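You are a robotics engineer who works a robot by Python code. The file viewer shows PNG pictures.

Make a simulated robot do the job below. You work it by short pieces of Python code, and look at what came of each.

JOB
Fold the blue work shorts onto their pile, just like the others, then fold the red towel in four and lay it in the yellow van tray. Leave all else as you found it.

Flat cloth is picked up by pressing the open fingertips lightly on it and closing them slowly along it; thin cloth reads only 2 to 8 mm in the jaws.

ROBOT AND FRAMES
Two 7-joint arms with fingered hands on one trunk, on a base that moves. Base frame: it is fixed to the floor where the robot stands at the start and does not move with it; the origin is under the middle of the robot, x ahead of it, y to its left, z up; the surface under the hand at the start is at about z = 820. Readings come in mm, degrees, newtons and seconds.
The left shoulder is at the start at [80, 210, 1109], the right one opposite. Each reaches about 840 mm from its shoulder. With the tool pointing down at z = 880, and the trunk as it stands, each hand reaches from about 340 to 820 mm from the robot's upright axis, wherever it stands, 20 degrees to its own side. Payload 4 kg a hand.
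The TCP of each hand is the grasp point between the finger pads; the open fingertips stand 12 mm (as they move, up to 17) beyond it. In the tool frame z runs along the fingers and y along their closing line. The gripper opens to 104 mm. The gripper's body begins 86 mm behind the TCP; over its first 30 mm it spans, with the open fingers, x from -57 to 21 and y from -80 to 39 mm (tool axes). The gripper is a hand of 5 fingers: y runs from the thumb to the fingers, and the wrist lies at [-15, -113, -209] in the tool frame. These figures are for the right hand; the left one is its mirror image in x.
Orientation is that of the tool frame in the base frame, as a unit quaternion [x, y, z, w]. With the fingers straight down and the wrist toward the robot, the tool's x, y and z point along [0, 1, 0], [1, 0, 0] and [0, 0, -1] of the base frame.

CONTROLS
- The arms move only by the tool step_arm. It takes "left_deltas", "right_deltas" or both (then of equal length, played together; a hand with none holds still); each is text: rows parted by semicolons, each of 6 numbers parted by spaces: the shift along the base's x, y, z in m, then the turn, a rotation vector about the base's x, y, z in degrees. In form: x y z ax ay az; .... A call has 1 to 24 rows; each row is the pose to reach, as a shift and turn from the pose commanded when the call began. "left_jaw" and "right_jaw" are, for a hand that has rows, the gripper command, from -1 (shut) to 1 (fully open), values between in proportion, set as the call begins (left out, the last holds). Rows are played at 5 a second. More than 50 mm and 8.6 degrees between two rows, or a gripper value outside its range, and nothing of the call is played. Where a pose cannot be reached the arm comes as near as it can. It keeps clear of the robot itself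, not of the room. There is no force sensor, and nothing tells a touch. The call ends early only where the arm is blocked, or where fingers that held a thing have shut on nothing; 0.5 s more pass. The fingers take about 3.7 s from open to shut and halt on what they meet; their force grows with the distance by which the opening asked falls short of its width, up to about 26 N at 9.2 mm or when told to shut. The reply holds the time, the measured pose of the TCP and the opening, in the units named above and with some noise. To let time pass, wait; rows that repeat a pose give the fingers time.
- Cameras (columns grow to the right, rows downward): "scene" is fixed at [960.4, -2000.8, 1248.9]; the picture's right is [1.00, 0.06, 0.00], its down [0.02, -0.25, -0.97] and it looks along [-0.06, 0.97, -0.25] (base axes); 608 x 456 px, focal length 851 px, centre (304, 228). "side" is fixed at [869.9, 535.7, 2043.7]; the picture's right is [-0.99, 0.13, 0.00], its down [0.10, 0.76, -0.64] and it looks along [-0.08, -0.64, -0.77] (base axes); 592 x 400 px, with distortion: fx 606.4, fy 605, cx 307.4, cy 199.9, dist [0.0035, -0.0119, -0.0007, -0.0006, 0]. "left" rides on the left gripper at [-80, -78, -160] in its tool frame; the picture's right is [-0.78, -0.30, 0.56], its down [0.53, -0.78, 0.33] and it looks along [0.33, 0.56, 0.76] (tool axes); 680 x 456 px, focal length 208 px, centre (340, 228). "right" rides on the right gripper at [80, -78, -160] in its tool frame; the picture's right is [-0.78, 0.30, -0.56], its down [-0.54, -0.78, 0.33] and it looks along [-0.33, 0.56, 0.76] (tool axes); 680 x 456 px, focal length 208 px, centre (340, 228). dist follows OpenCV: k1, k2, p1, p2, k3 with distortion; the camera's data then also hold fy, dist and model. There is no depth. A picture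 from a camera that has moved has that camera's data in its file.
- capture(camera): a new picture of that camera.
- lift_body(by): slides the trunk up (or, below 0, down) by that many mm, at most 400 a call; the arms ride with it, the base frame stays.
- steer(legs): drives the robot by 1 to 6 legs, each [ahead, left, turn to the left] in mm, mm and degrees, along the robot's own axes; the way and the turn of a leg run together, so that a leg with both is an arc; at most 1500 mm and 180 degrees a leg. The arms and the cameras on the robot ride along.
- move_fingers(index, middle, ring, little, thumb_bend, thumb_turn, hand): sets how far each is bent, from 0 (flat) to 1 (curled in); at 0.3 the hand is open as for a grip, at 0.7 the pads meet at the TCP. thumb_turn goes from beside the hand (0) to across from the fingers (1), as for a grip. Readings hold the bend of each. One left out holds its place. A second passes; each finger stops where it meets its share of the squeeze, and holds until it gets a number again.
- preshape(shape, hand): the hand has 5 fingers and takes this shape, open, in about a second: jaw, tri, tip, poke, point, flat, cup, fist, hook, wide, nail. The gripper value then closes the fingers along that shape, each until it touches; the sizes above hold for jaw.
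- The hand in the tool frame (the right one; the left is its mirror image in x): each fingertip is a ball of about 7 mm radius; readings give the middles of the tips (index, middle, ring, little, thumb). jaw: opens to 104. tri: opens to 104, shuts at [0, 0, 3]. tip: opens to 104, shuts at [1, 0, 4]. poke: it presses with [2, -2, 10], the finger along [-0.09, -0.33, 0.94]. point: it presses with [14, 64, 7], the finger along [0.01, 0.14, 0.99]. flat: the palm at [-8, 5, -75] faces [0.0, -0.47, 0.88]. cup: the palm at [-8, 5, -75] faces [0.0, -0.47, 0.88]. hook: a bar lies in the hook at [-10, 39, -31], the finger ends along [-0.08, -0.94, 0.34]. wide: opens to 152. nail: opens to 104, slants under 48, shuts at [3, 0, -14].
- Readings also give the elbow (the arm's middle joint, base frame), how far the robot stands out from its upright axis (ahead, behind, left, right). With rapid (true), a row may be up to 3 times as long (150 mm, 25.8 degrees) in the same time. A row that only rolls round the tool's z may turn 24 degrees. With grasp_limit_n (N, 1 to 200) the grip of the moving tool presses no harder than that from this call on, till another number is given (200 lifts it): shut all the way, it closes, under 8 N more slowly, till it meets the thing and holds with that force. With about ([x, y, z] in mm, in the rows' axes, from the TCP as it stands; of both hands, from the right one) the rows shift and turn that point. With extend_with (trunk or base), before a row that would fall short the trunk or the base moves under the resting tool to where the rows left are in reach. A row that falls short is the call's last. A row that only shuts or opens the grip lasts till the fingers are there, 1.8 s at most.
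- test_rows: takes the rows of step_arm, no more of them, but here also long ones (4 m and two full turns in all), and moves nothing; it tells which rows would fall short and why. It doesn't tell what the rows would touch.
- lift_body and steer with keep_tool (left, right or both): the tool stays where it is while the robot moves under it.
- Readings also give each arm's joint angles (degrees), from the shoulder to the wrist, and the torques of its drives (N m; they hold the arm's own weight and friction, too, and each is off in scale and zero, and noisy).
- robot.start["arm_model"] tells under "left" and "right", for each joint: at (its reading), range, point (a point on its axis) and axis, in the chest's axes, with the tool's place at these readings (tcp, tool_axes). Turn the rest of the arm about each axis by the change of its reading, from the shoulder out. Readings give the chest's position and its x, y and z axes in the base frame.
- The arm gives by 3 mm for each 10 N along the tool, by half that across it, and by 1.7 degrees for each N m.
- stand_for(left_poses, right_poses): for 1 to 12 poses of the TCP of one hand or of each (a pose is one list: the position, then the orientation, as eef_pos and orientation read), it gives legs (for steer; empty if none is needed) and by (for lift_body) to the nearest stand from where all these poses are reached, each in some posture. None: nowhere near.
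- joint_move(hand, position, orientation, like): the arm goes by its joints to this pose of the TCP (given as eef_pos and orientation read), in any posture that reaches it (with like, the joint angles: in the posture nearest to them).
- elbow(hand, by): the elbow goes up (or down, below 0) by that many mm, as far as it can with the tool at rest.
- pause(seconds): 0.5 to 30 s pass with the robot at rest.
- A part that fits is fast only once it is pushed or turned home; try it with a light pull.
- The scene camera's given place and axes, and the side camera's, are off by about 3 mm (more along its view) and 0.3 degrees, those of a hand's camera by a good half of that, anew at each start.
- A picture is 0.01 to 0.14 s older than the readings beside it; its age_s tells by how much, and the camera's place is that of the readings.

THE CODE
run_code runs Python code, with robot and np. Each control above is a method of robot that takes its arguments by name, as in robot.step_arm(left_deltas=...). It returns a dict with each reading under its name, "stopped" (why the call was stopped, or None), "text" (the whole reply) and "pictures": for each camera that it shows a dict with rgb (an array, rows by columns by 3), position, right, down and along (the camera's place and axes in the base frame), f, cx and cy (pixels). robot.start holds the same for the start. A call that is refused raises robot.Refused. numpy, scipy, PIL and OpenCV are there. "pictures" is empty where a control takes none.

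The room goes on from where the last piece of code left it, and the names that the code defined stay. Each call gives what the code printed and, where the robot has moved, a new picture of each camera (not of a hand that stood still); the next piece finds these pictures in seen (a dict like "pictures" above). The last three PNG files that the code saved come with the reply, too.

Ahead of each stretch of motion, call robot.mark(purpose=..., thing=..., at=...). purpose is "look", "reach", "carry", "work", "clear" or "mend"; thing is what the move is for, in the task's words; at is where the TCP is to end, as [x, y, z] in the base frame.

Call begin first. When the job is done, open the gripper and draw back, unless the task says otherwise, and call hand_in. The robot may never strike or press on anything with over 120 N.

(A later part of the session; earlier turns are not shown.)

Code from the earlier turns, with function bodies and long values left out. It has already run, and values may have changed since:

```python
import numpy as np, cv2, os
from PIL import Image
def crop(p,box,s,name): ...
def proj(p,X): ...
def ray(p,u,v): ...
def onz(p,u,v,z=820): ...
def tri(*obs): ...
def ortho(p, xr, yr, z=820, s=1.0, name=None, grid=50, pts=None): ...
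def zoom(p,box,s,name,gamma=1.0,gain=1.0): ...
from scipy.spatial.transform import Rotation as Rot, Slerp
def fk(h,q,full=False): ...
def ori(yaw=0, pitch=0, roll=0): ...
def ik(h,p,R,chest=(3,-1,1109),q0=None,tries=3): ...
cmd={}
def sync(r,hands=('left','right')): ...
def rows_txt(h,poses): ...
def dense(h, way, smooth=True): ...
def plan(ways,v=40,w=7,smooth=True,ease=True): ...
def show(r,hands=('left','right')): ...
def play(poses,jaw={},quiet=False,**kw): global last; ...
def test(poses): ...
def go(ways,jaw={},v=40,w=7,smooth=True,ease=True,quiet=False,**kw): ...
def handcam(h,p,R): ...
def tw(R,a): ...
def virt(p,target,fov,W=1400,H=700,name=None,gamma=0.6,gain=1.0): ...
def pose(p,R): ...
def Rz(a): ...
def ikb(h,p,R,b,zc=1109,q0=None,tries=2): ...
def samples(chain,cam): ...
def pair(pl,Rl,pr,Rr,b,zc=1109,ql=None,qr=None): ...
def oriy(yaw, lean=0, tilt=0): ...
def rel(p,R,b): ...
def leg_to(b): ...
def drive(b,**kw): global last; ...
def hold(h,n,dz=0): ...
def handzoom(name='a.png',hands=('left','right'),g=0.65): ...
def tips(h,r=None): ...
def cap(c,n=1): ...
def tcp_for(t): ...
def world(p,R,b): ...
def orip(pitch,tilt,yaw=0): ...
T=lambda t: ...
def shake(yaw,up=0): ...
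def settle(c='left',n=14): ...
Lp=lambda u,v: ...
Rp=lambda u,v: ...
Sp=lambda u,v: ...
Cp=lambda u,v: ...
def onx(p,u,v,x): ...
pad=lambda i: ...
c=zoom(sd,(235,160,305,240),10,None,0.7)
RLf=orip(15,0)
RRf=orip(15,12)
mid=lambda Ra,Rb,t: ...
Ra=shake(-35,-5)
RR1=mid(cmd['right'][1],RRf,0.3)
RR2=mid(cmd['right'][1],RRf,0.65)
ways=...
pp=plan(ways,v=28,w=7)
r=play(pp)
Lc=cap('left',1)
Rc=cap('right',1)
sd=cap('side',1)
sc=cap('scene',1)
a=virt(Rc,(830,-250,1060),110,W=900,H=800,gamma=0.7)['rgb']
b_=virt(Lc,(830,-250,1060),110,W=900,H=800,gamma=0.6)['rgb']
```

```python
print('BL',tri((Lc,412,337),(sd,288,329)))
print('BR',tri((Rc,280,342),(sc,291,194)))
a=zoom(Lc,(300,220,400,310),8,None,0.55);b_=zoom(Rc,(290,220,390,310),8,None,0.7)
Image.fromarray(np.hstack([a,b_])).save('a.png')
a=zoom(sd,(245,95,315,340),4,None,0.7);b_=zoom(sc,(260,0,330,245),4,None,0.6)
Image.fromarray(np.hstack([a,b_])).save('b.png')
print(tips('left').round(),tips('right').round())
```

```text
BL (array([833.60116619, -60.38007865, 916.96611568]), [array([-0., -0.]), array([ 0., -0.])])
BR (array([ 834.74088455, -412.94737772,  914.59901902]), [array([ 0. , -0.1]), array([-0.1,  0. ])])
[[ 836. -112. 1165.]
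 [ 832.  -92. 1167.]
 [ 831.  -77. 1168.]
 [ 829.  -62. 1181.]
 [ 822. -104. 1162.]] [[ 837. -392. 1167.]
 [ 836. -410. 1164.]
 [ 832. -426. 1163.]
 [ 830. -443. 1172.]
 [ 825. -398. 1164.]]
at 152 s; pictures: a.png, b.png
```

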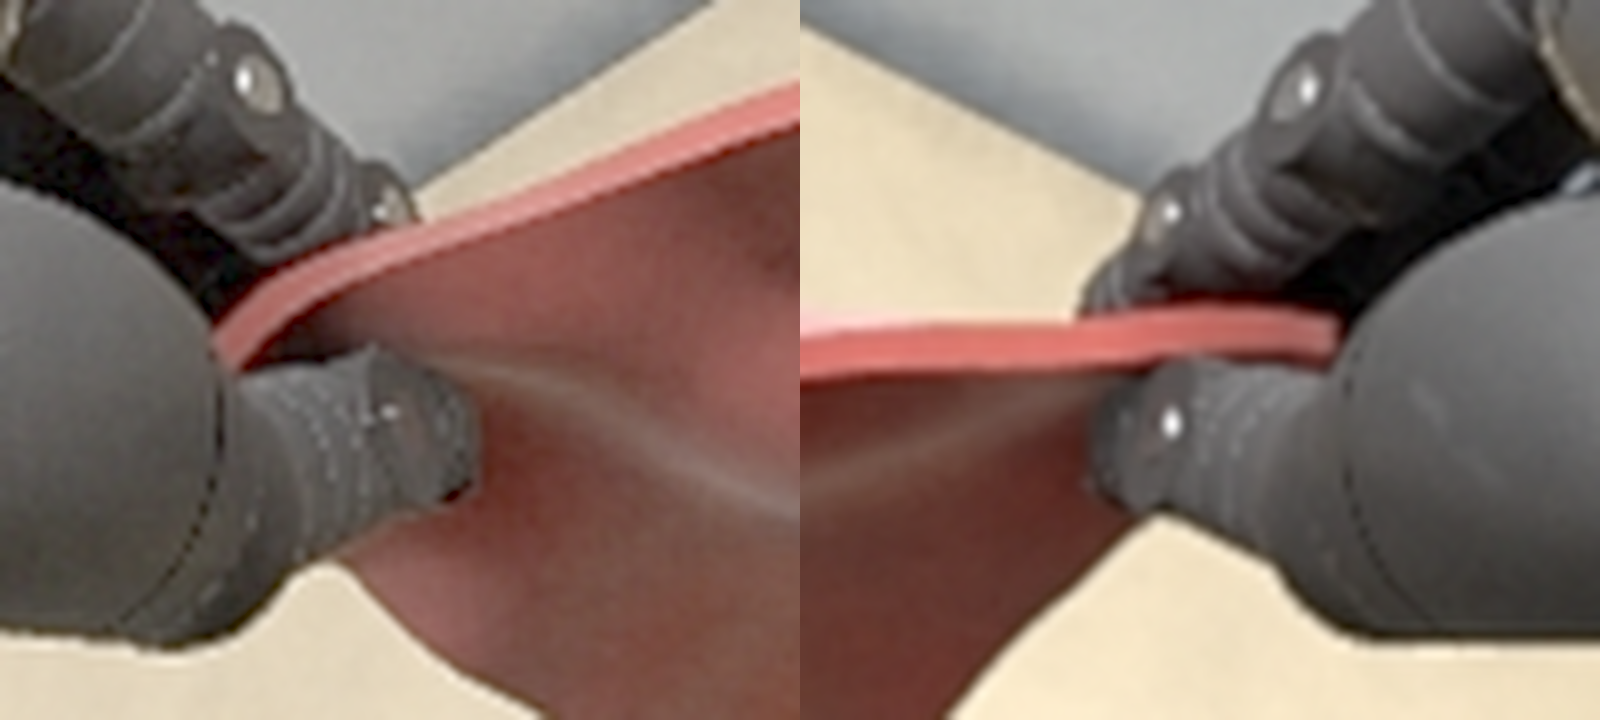

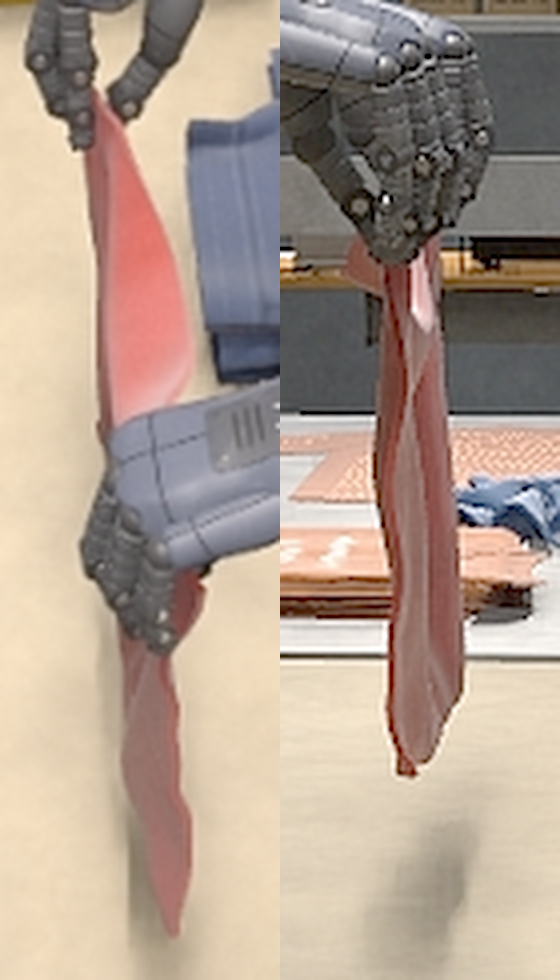

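```python
robot.mark(purpose='work',thing='fold the red towel in half',at=[995,-402,950])
r=robot.lift_body(by=-82); last=r; sync(r)
path=[(872,1062,12),(940,1008,8),(992,952,8)]
pp=plan({'left':[((x,-99,z),orip(pt,0)) for x,z,pt in path],'right':[((x,-402,z),orip(pt,12)) for x,z,pt in path]},v=20); t=test(pp)
if 'every row is in reach' in t['text']:
    r=play(pp)
    Lc=cap('left',1);Rc=cap('right',1);sd=cap('side',1);sc=cap('scene',1)
    ims=[ortho(c,(780,1060),(-460,-20),z=823,s=1.3,grid=50) for c in (sd,Lc,Rc)]
    Image.fromarray(np.hstack(ims)).save('a.png'); zoom(sc,(250,120,420,260),6,'b.png',0.7)
```

```text
every row is in reach
left fingertips at the last pose, as now bent (base frame): [[997.0, -107.0, 948.0], [994.0, -88.0, 949.0], [992.0, -72.0, 951.0], [993.0, -57.0, 964.0], [984.0, -100.0, 947.0]]
right fingertips at the last pose, as now bent (base frame): [[999.0, -395.0, 948.0], [998.0, -413.0, 945.0], [993.0, -429.0, 944.0], [992.0, -446.0, 954.0], [987.0, -402.0, 946.0]]
t 157.6 stopped None
  left [992.1 -99.  952.1] cmd [992. -99. 952.] dR [ 0.   0.1 -0.1] open 0.0 elbow [584.0, 62.0, 1141.0] q [21.6, 55.5, -64.0, 55.0, 23.3, -48.9, 35.6]
  right [ 991.6 -402.   951. ] cmd [ 992. -402.  952.] dR [-0.  -0.1 -0.1] open 0.0 elbow [551.0, -439.0, 1086.0] q [-6.3, 43.0, 11.7, 53.6, 7.4, -51.5, -4.9]
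  base [284.2, -253.8, -0.4] chest [287.9, -252.1, 1318.0]
at 158 s; pictures: scene, right, left, side, a.png, b.png
```

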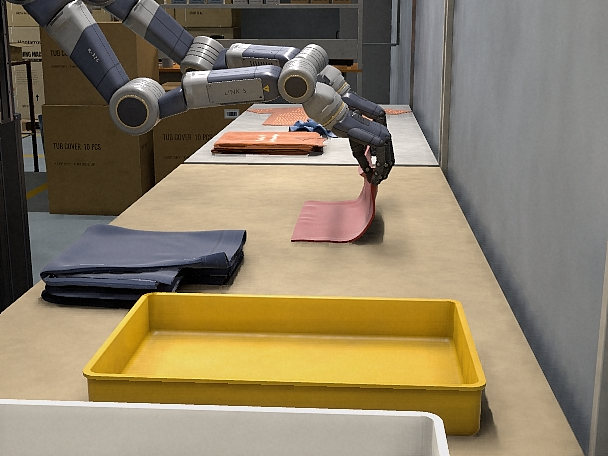

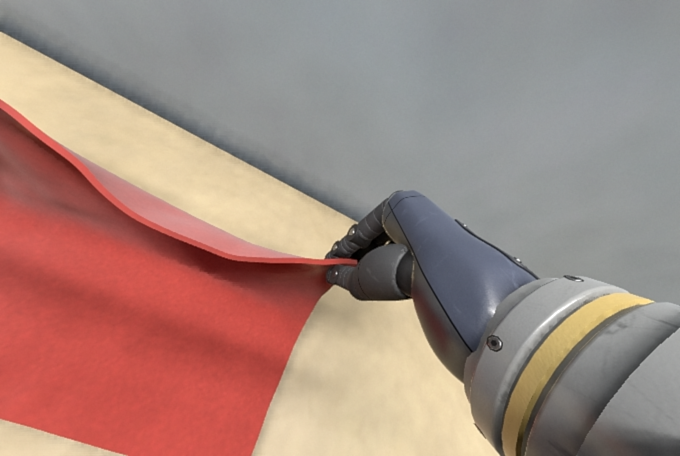

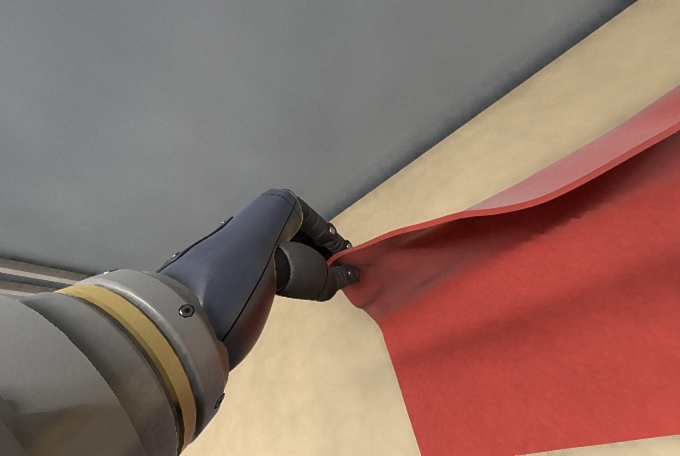

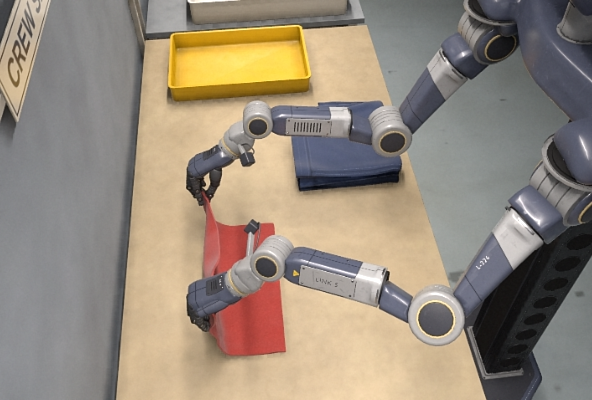

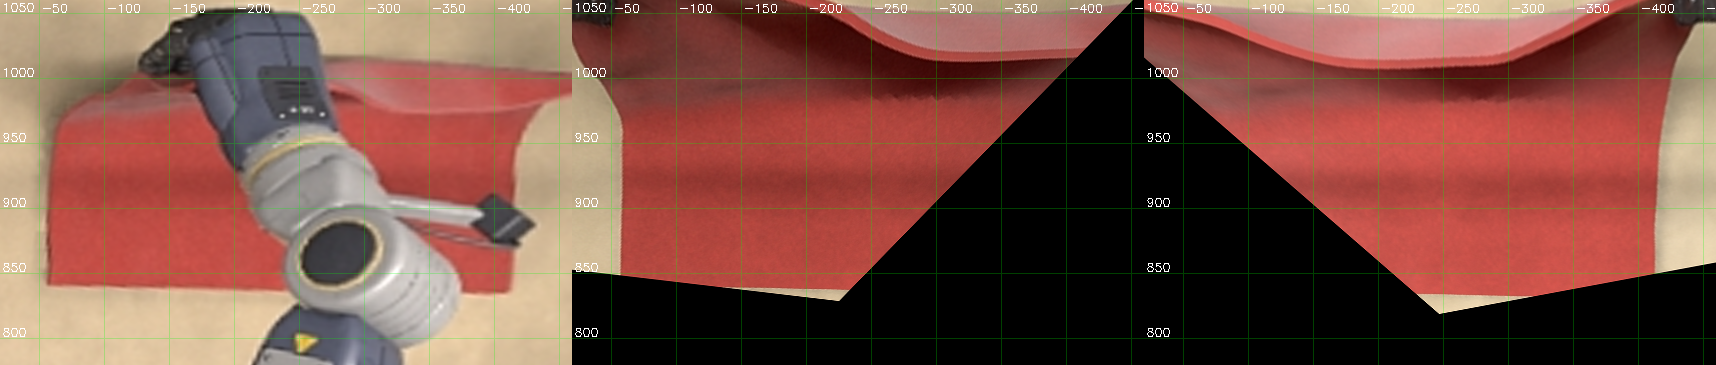

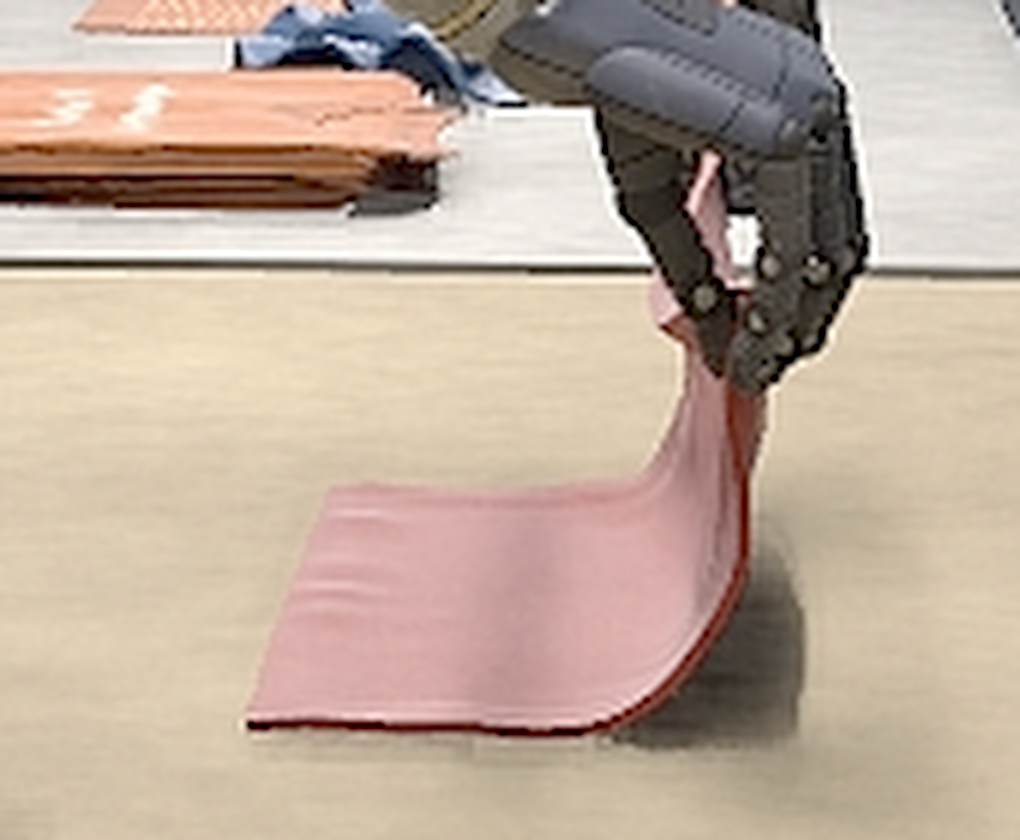

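```python
robot.mark(purpose='work',thing='fold the red towel in half',at=[862,-402,851])
path=[(962,937,15),(915,898,27),(868,853,38)]
pp=plan({'left':[((x+4,-97,z),orip(pt,0)) for x,z,pt in path],'right':[((x-4,-400,z),orip(pt,8)) for x,z,pt in path]},v=16,w=5); t=test(pp)
if 'every row is in reach' in t['text']:
    r=play(pp)
    Lc=cap('left',2);Rc=cap('right',2);sd=cap('side',2);sc=cap('scene',2)
    ortho(sd,(780,1060),(-460,-20),z=826,s=3,grid=20,name='a.png'); zoom(sc,(230,160,390,260),8,'b.png',0.7)
    a=zoom(Lc,(280,180,480,360),4,None,0.55);b_=zoom(Rc,(200,180,400,360),4,None,0.7)
    Image.fromarray(np.hstack([a,b_])).save('c.png')
```

```text
every row is in reach
left fingertips at the last pose, as now bent (base frame): [[879.0, -105.0, 852.0], [875.0, -86.0, 851.0], [873.0, -70.0, 852.0], [867.0, -55.0, 864.0], [868.0, -98.0, 844.0]]
right fingertips at the last pose, as now bent (base frame): [[872.0, -393.0, 853.0], [871.0, -411.0, 851.0], [867.0, -427.0, 848.0], [861.0, -444.0, 857.0], [862.0, -400.0, 845.0]]
t 162.3 stopped None
  left [872.8 -96.6 853.8] cmd [872. -97. 853.] dR [0.1 0.2 0.2] open 0.0 elbow [367.0, -20.0, 1018.0] q [41.1, 5.4, -54.2, 70.0, -92.4, -11.8, 100.2]
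  right [ 864.5 -399.8  852.2] cmd [ 864. -400.  853.] dR [-0.   0.2 -0. ] open 0.0 elbow [358.0, -479.0, 1018.0] q [41.8, 3.9, -49.9, 69.8, 6.4, 2.9, 3.3]
  base [284.2, -253.8, -0.4] chest [286.1, -252.5, 1317.7]
at 162 s; pictures: scene, right, left, side, a.png, b.png, c.png
```

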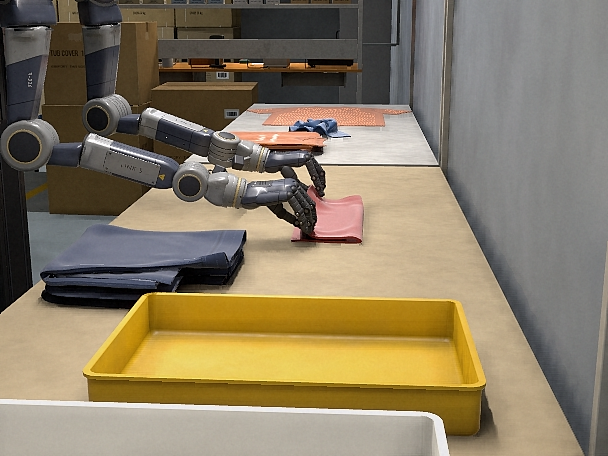

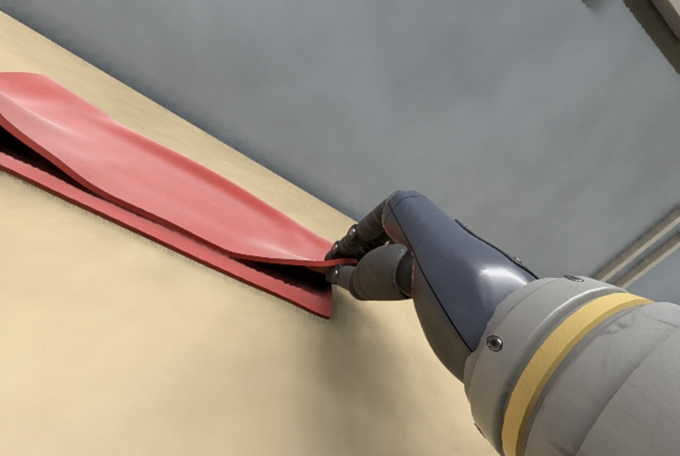

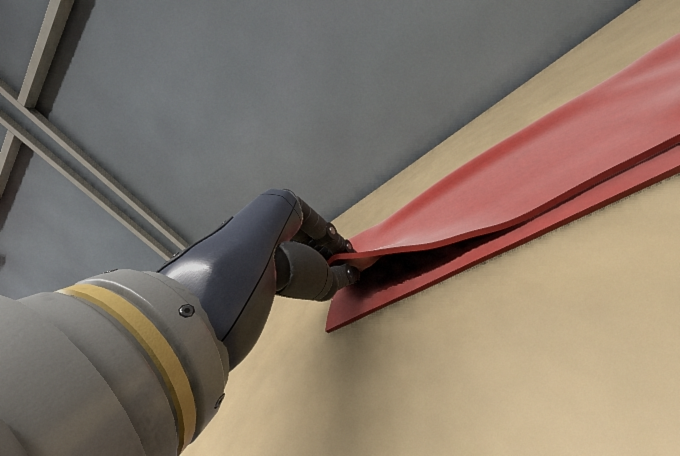

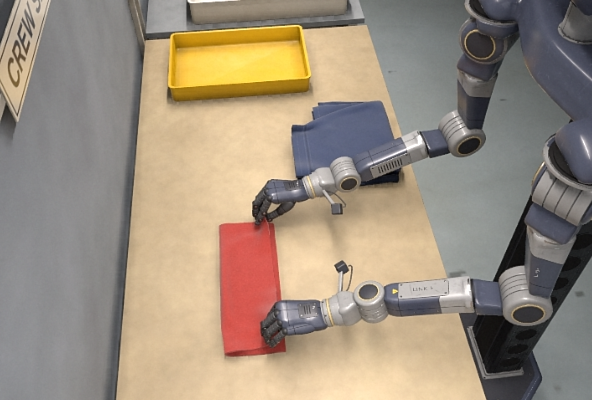

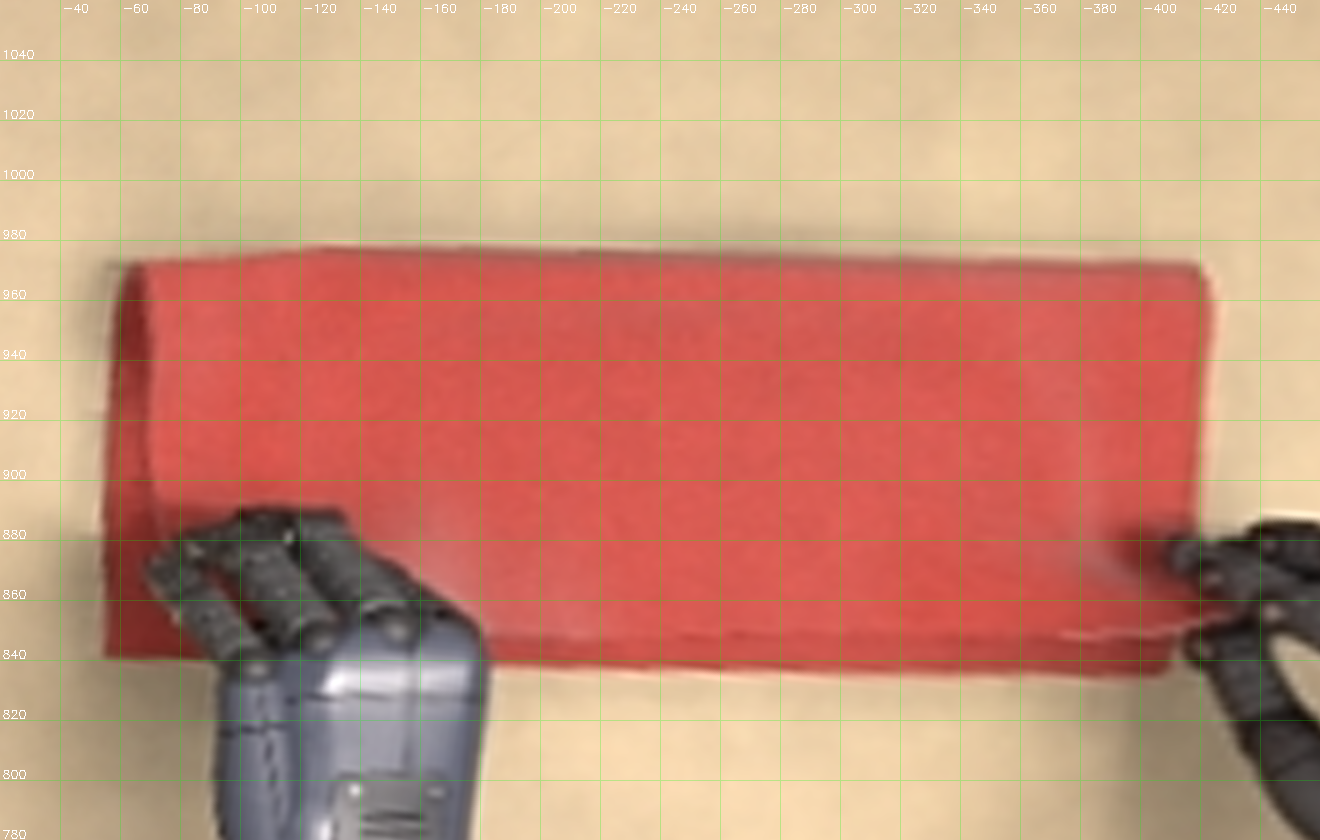

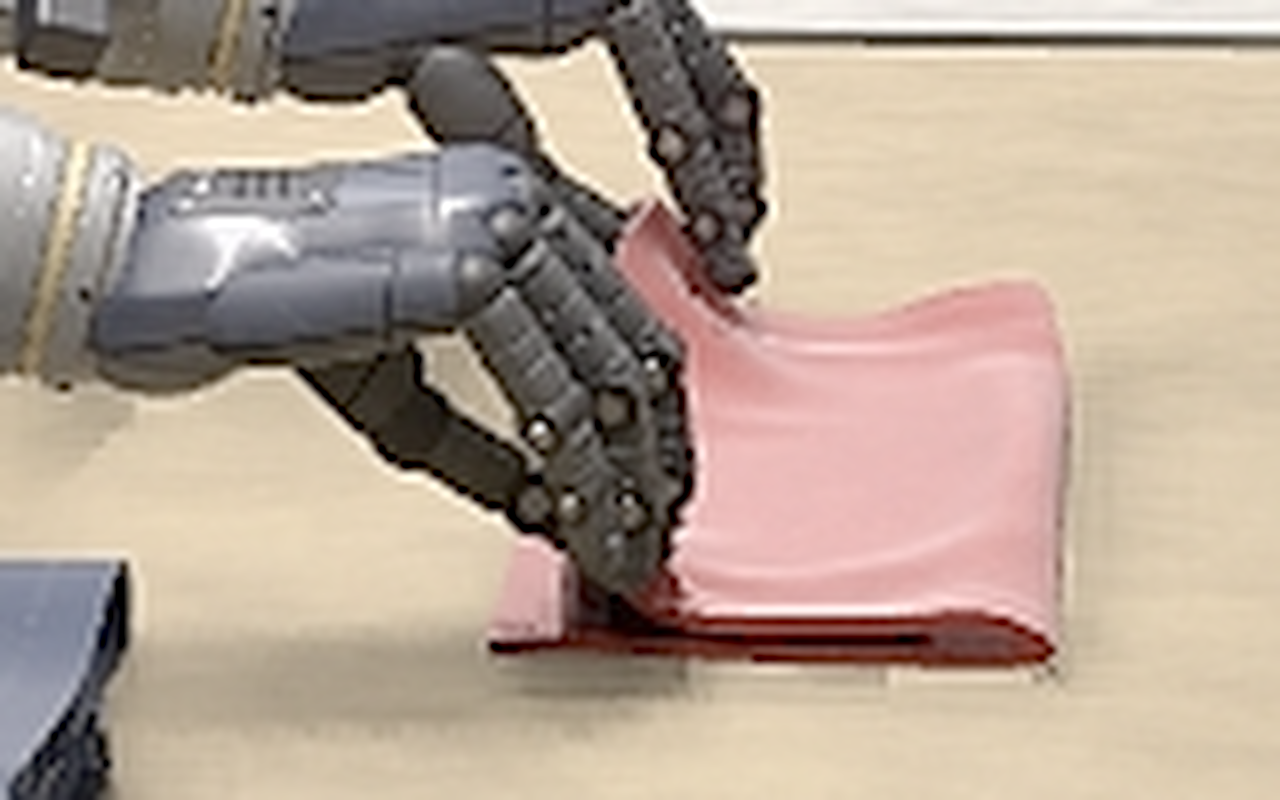

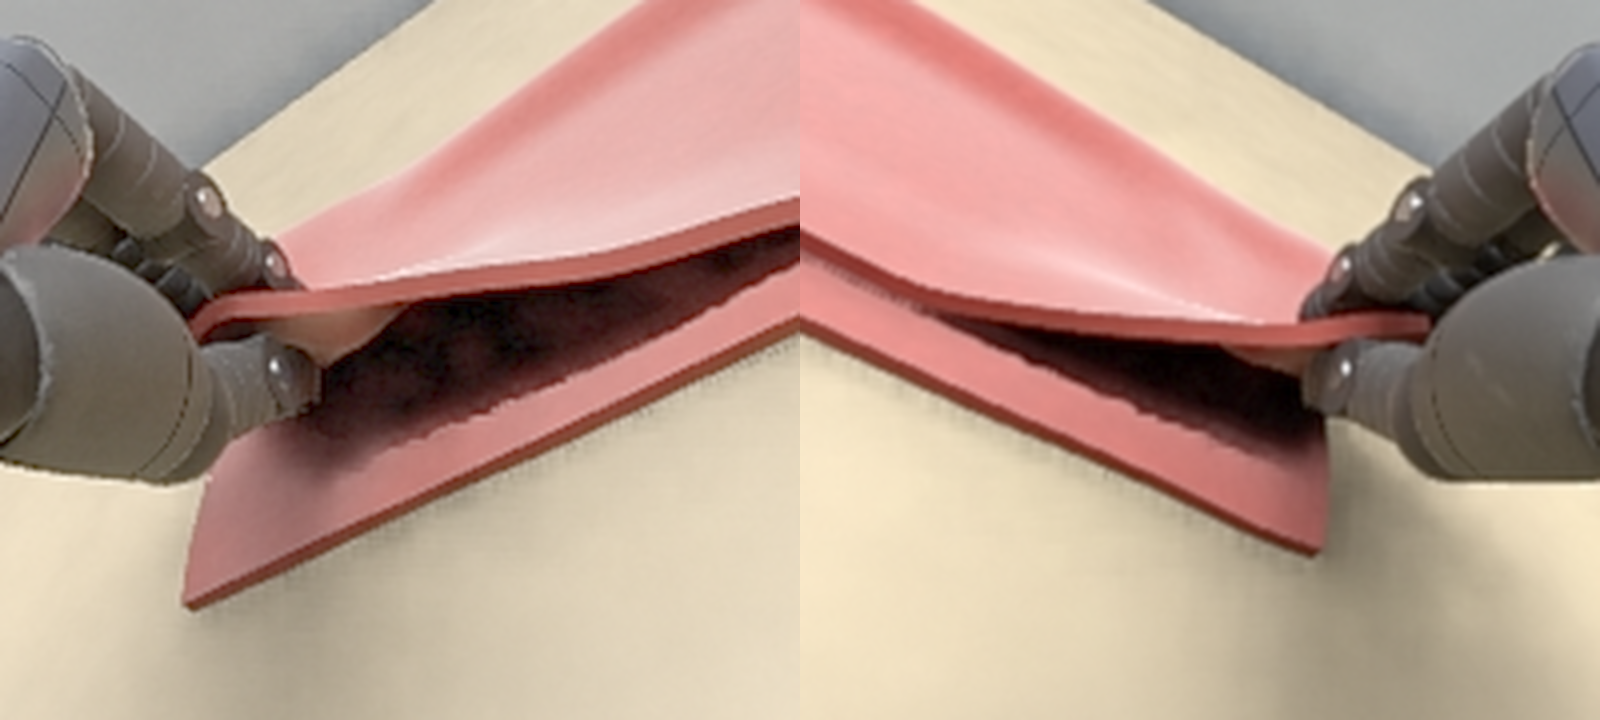

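```python
r=go({'left':[((864,-95,852),None)],'right':[((855,-399,852),None)]},v=5,quiet=True)
robot.mark(purpose='clear',thing='red towel, folded in half',at=[810,-405,915])
pp=plan({'left':[((822,-88,860),orip(35,0)),((805,-60,925),orip(18,0))],'right':[((815,-404,860),orip(35,8)),((805,-405,925),orip(18,4))]},v=18,w=5)
pp={h:hold(h,5,2)+pp[h] for h in pp}
r=play(pp,jaw={'left':-0.3,'right':-0.3})
Lc=cap('left',2);Rc=cap('right',2);sd=cap('side',3);sc=cap('scene',2)
ortho(sd,(780,1060),(-460,-20),z=827,s=3,grid=20,name='a.png'); zoom(sc,(230,160,390,260),8,'b.png',0.7)
```

```text
t 169.1 stopped None
  left [805.  -60.1 925.2] cmd [805. -60. 925.] dR [ 0.   0.1 -0.1] open 35.5 elbow [339.0, -43.0, 1019.0] q [1.1, -1.1, -1.2, 101.1, -0.3, -45.0, 0.3]
  right [ 805.4 -405.2  924.9] cmd [ 805. -405.  925.] dR [0.2 0.  0.2] open 37.2 elbow [341.0, -472.0, 1018.0] q [-79.0, -1.3, 71.9, 99.9, -2.1, -44.4, 8.9]
  base [284.3, -253.8, -0.4] chest [285.8, -252.3, 1318.0]
at 169 s; pictures: scene, right, left, side, a.png, b.png
```

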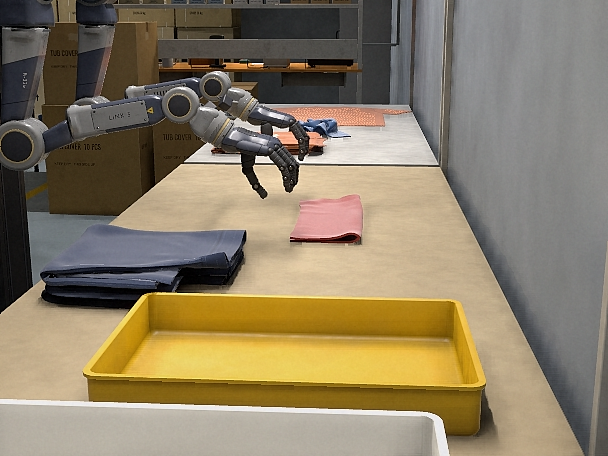

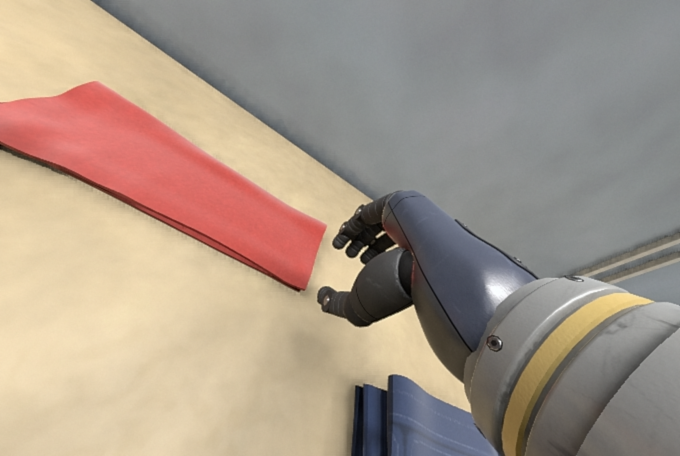

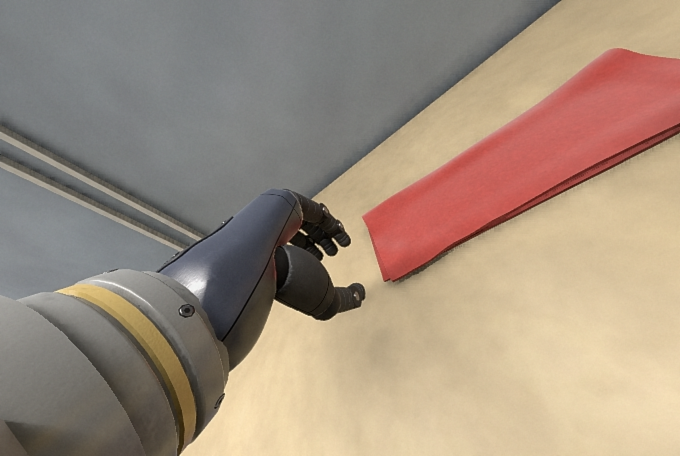

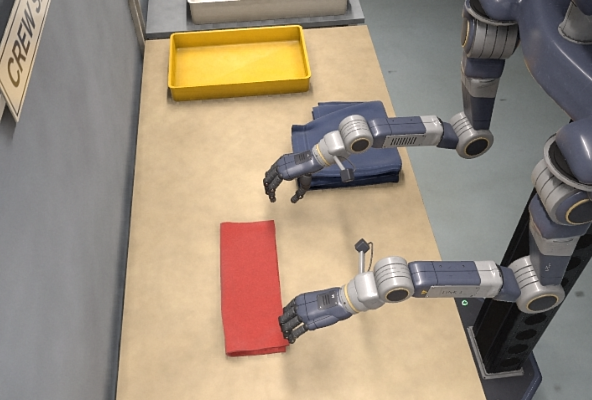

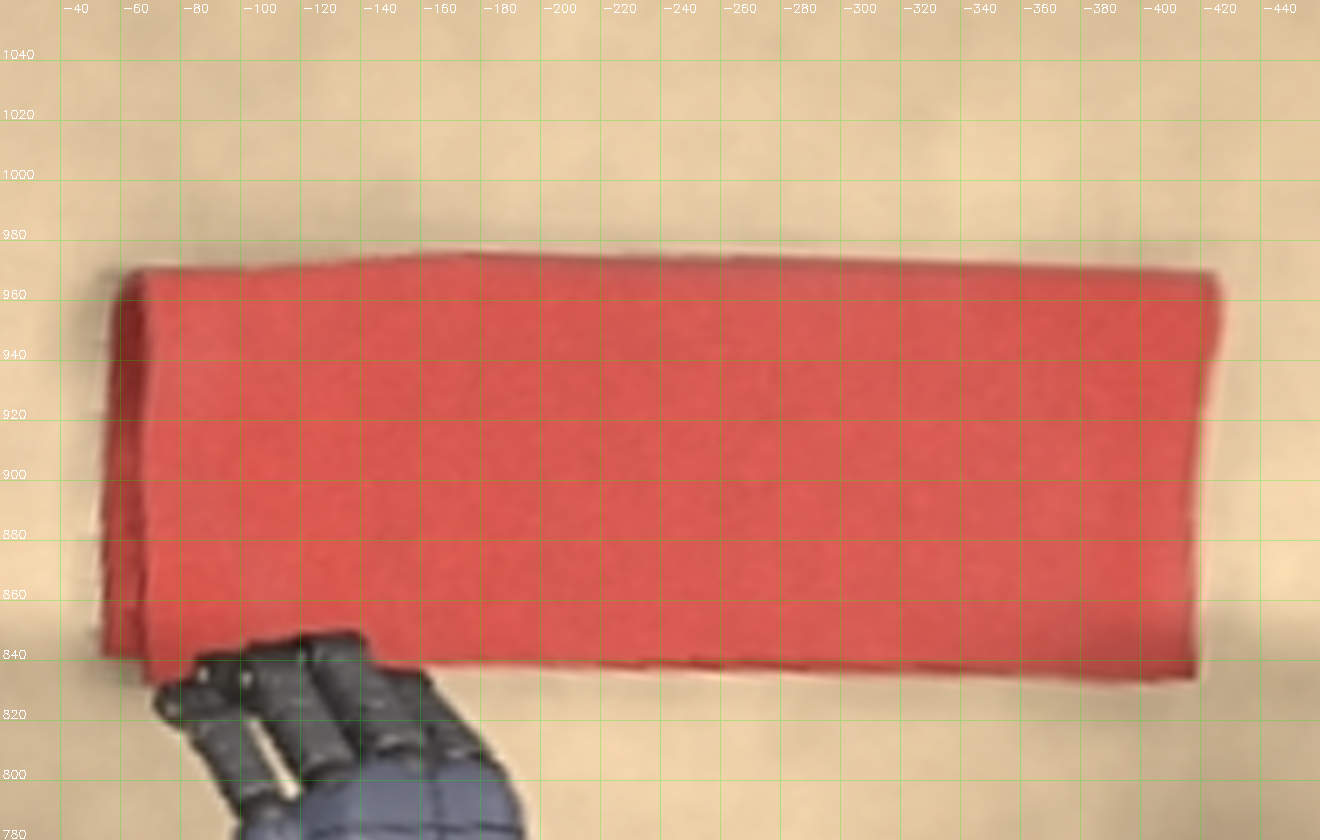

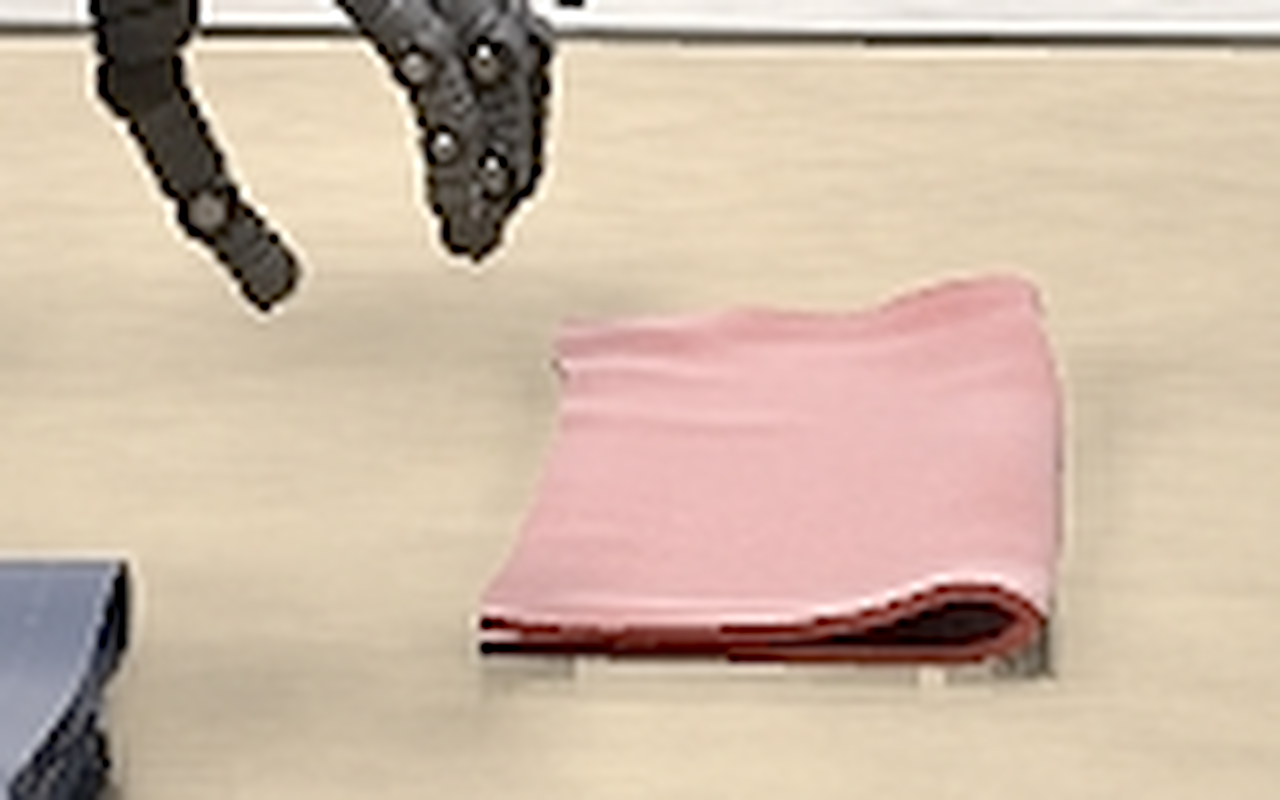

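```python
B5=(355,-254,0); B6=(330,-830,0)
RP=oriy(89,-2)
ql,qr=last['left_joint angles'],last['right_joint angles']
prl=np.array([430,270,1060.])
for p,R,b in [((905,-237,835),RP,B5),((905,-237,1090),orip(15,0,20),B5),((1030,-1045,1000),orip(12,0),B6),((855,-1045,857),orip(25,0),B6)]:
    e,q,ch,cam=ikb('right',p,R,b,1318,[30,50,-50,70,40,-70,0],tries=2); print(round(e,1),q.round(),ch[1].round(),ch[2].round())
b=last['robot x, y, heading']
pl,Rl=world(prl,orip(10,0),b)
pp=plan({'right':[((835,-237,900),RP)],'left':[(pl,Rl)]},v=35,w=7.5); t=test(pp)
```

```text
0.0 [ -3.  50. -39.  28.  69. -65. -82.] [ 656. -464. 1115.] [ 925. -351. 1044.]
0.0 [ 15.  47. -58.  98.  15. -76.  35.] [ 636. -534. 1106.] [ 756. -307. 1263.]
0.0 [ 27.  49. -47.  65.  19. -53.  19.] [  597. -1150.  1111.] [  876. -1060.  1181.]
0.0 [ 40.  -6. -32.  87.  17. -21. -23.] [  367. -1017.  1022.] [  664. -1060.   999.]
every row is in reach
left fingertips at the last pose, as now bent (base frame): [[743.0, 7.0, 1061.0], [742.0, 24.0, 1061.0], [742.0, 40.0, 1065.0], [742.0, 55.0, 1077.0], [691.0, 13.0, 1053.0]]
right fingertips at the last pose, as now bent (base frame): [[829.0, -211.0, 895.0], [846.0, -211.0, 895.0], [863.0, -211.0, 898.0], [879.0, -210.0, 910.0], [834.0, -263.0, 896.0]]
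at 169 s; pictures: scene, side
```

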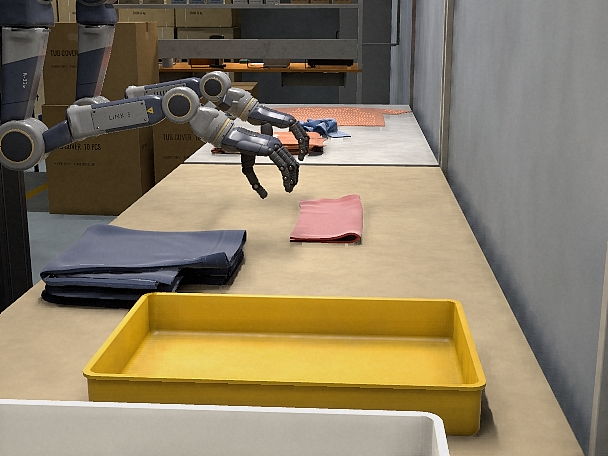

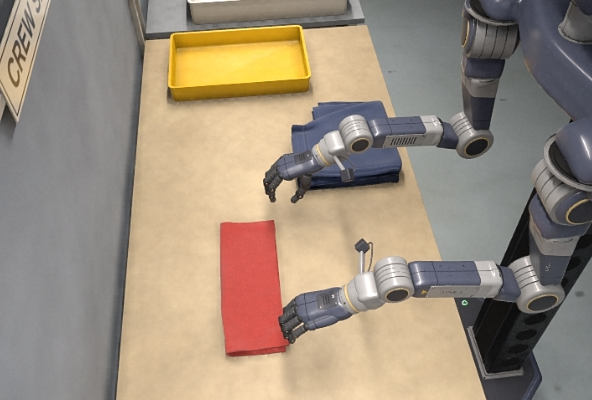

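```python
robot.mark(purpose='reach',thing='middle of the red towel',at=[905,-237,900])
r=play(pp,jaw={'right':0.3,'left':0.3})
r=drive(B5)
Rc=cap('right',3);Lc=cap('left',2);sd=cap('side',2)
ims=[ortho(c,(800,1010),(-450,-30),z=828,s=2,grid=20) for c in (Rc,Lc)]
Image.fromarray(np.hstack(ims)).save('a.png'); print(tips('right').round(1))
```

```text
t 173.0 stopped None
  right [ 835.  -237.   899.2] cmd [ 835. -237.  900.] dR [-0.1  0.1 -0.3] open 66.5 elbow [552.0, -350.0, 1113.0] q [-27.9, 50.1, 40.0, 42.8, 7.4, -86.6, -89.0]
  left [ 717.1   12.9 1059.7] cmd [ 716.2   13.2 1060. ] dR [-0.2 -0.1 -0.2] open 68.5 elbow [385.0, -42.0, 1017.0] q [11.5, 7.6, 9.0, 128.4, 14.3, -90.8, -14.9]
  base [284.2, -253.8, -0.4] chest [286.7, -251.6, 1317.4]
leg [70.8  0.   0.4]
t 174.7 stopped None
  left [ 787.1   15.9 1059.7] cmd [ 787.1   15.9 1059.7] dR [0. 0. 0.] open 68.5 elbow [455.0, -42.0, 1017.0] q [11.5, 7.6, 9.1, 128.6, 14.4, -90.9, -14.9]
  right [ 907.1 -233.3  899. ] cmd [ 907.1 -233.3  899. ] dR [ 0. -0.  0.] open 66.5 elbow [624.0, -348.0, 1113.0] q [-27.9, 50.1, 40.0, 43.0, 7.4, -86.7, -89.0]
  base [353.5, -251.5, -0.0] chest [359.6, -251.9, 1317.4]
[[ 901.4 -193.   895.1]
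 [ 918.7 -193.   895.6]
 [ 936.5 -193.5  897.6]
 [ 951.1 -190.9  909.5]
 [ 906.4 -275.4  895.5]]
at 175 s; pictures: scene, right, left, side, a.png
```

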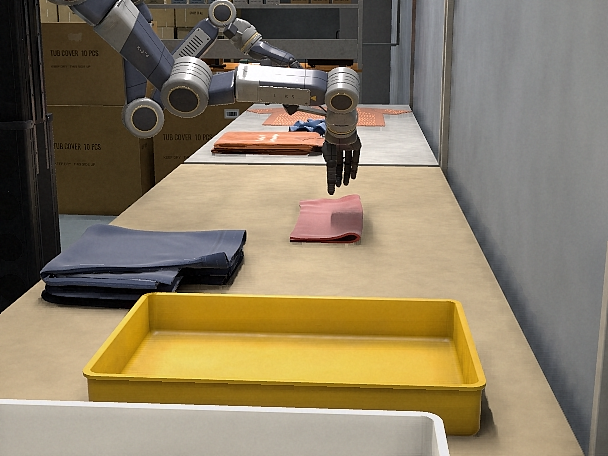

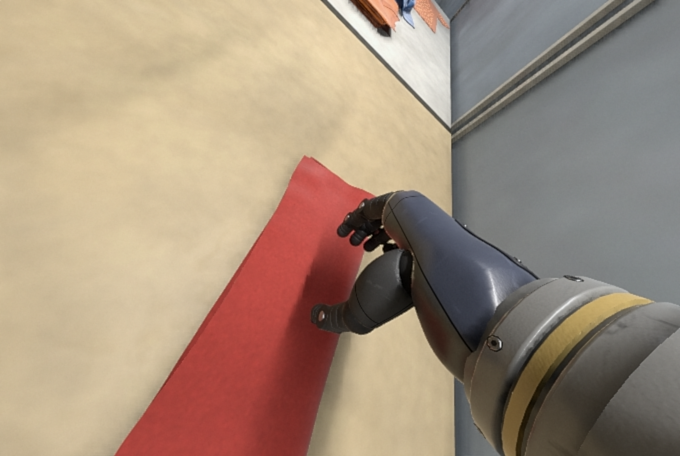

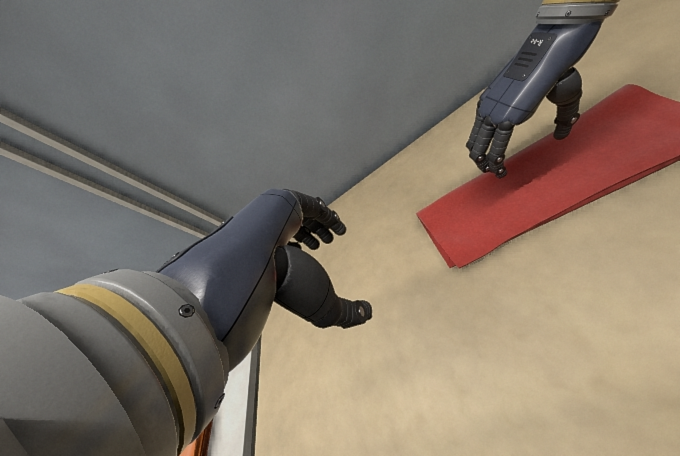

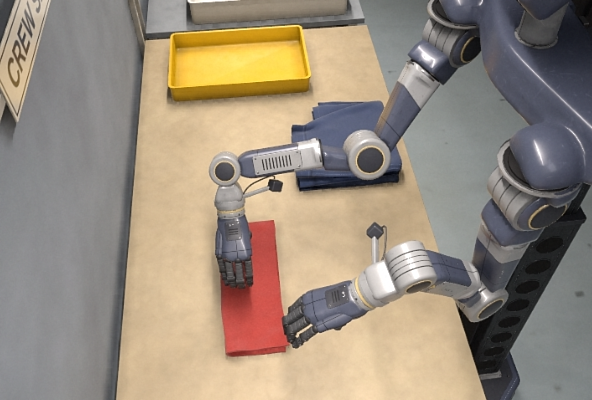

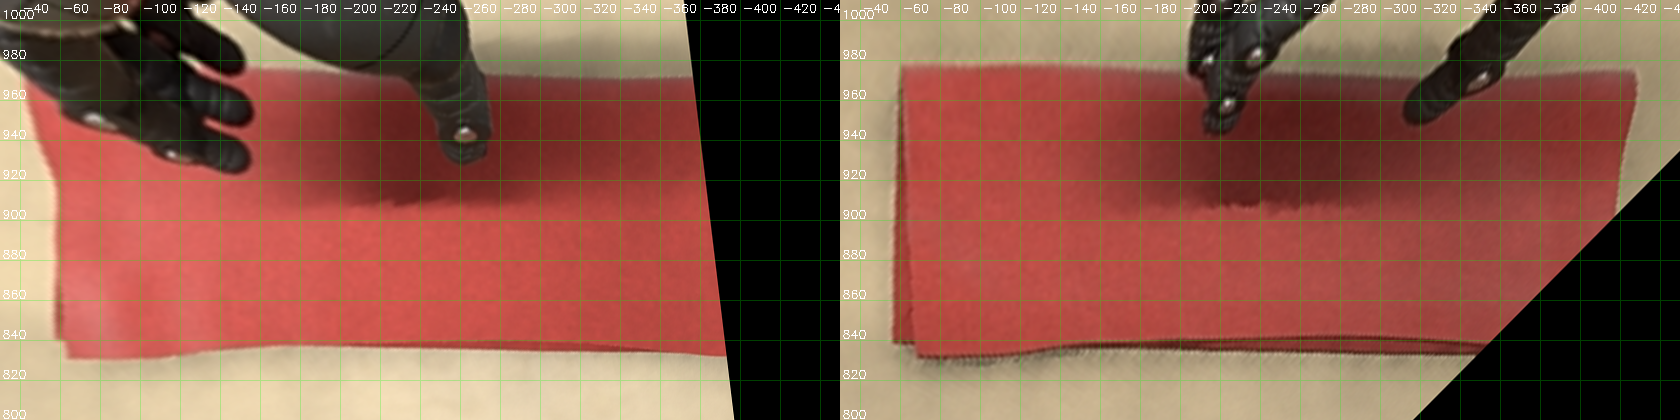

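```python
print(cmd)
s=cap('side',3); sc=cap('scene',3); rr=cap('right',2)
from PIL import Image
Image.fromarray(s['rgb'].astype('uint8')).resize((1184,800),Image.LANCZOS).save('s.png')
Image.fromarray(sc['rgb'].astype('uint8')).resize((1216,912),Image.LANCZOS).save('sc.png')
Image.fromarray(rr['rgb'].astype('uint8')).resize((1360,912),Image.LANCZOS).save('rr.png')
```

```text
{'left': (array([ 787.1,   15.9, 1059.7]), array([[ 0.00177763,  0.98487318,  0.17326761],
       [ 0.99999   , -0.00103978, -0.00434909],
       [-0.00410314,  0.17327361, -0.98486518]])), 'right': (array([ 907.1, -233.3,  899. ]), array([[-0.99915036,  0.0159552 , -0.03799981],
       [ 0.01603117,  0.99987006, -0.00169528],
       [ 0.03796783, -0.00230302, -0.99927631]]))}
at 175 s; pictures: s.png, sc.png, rr.png
```

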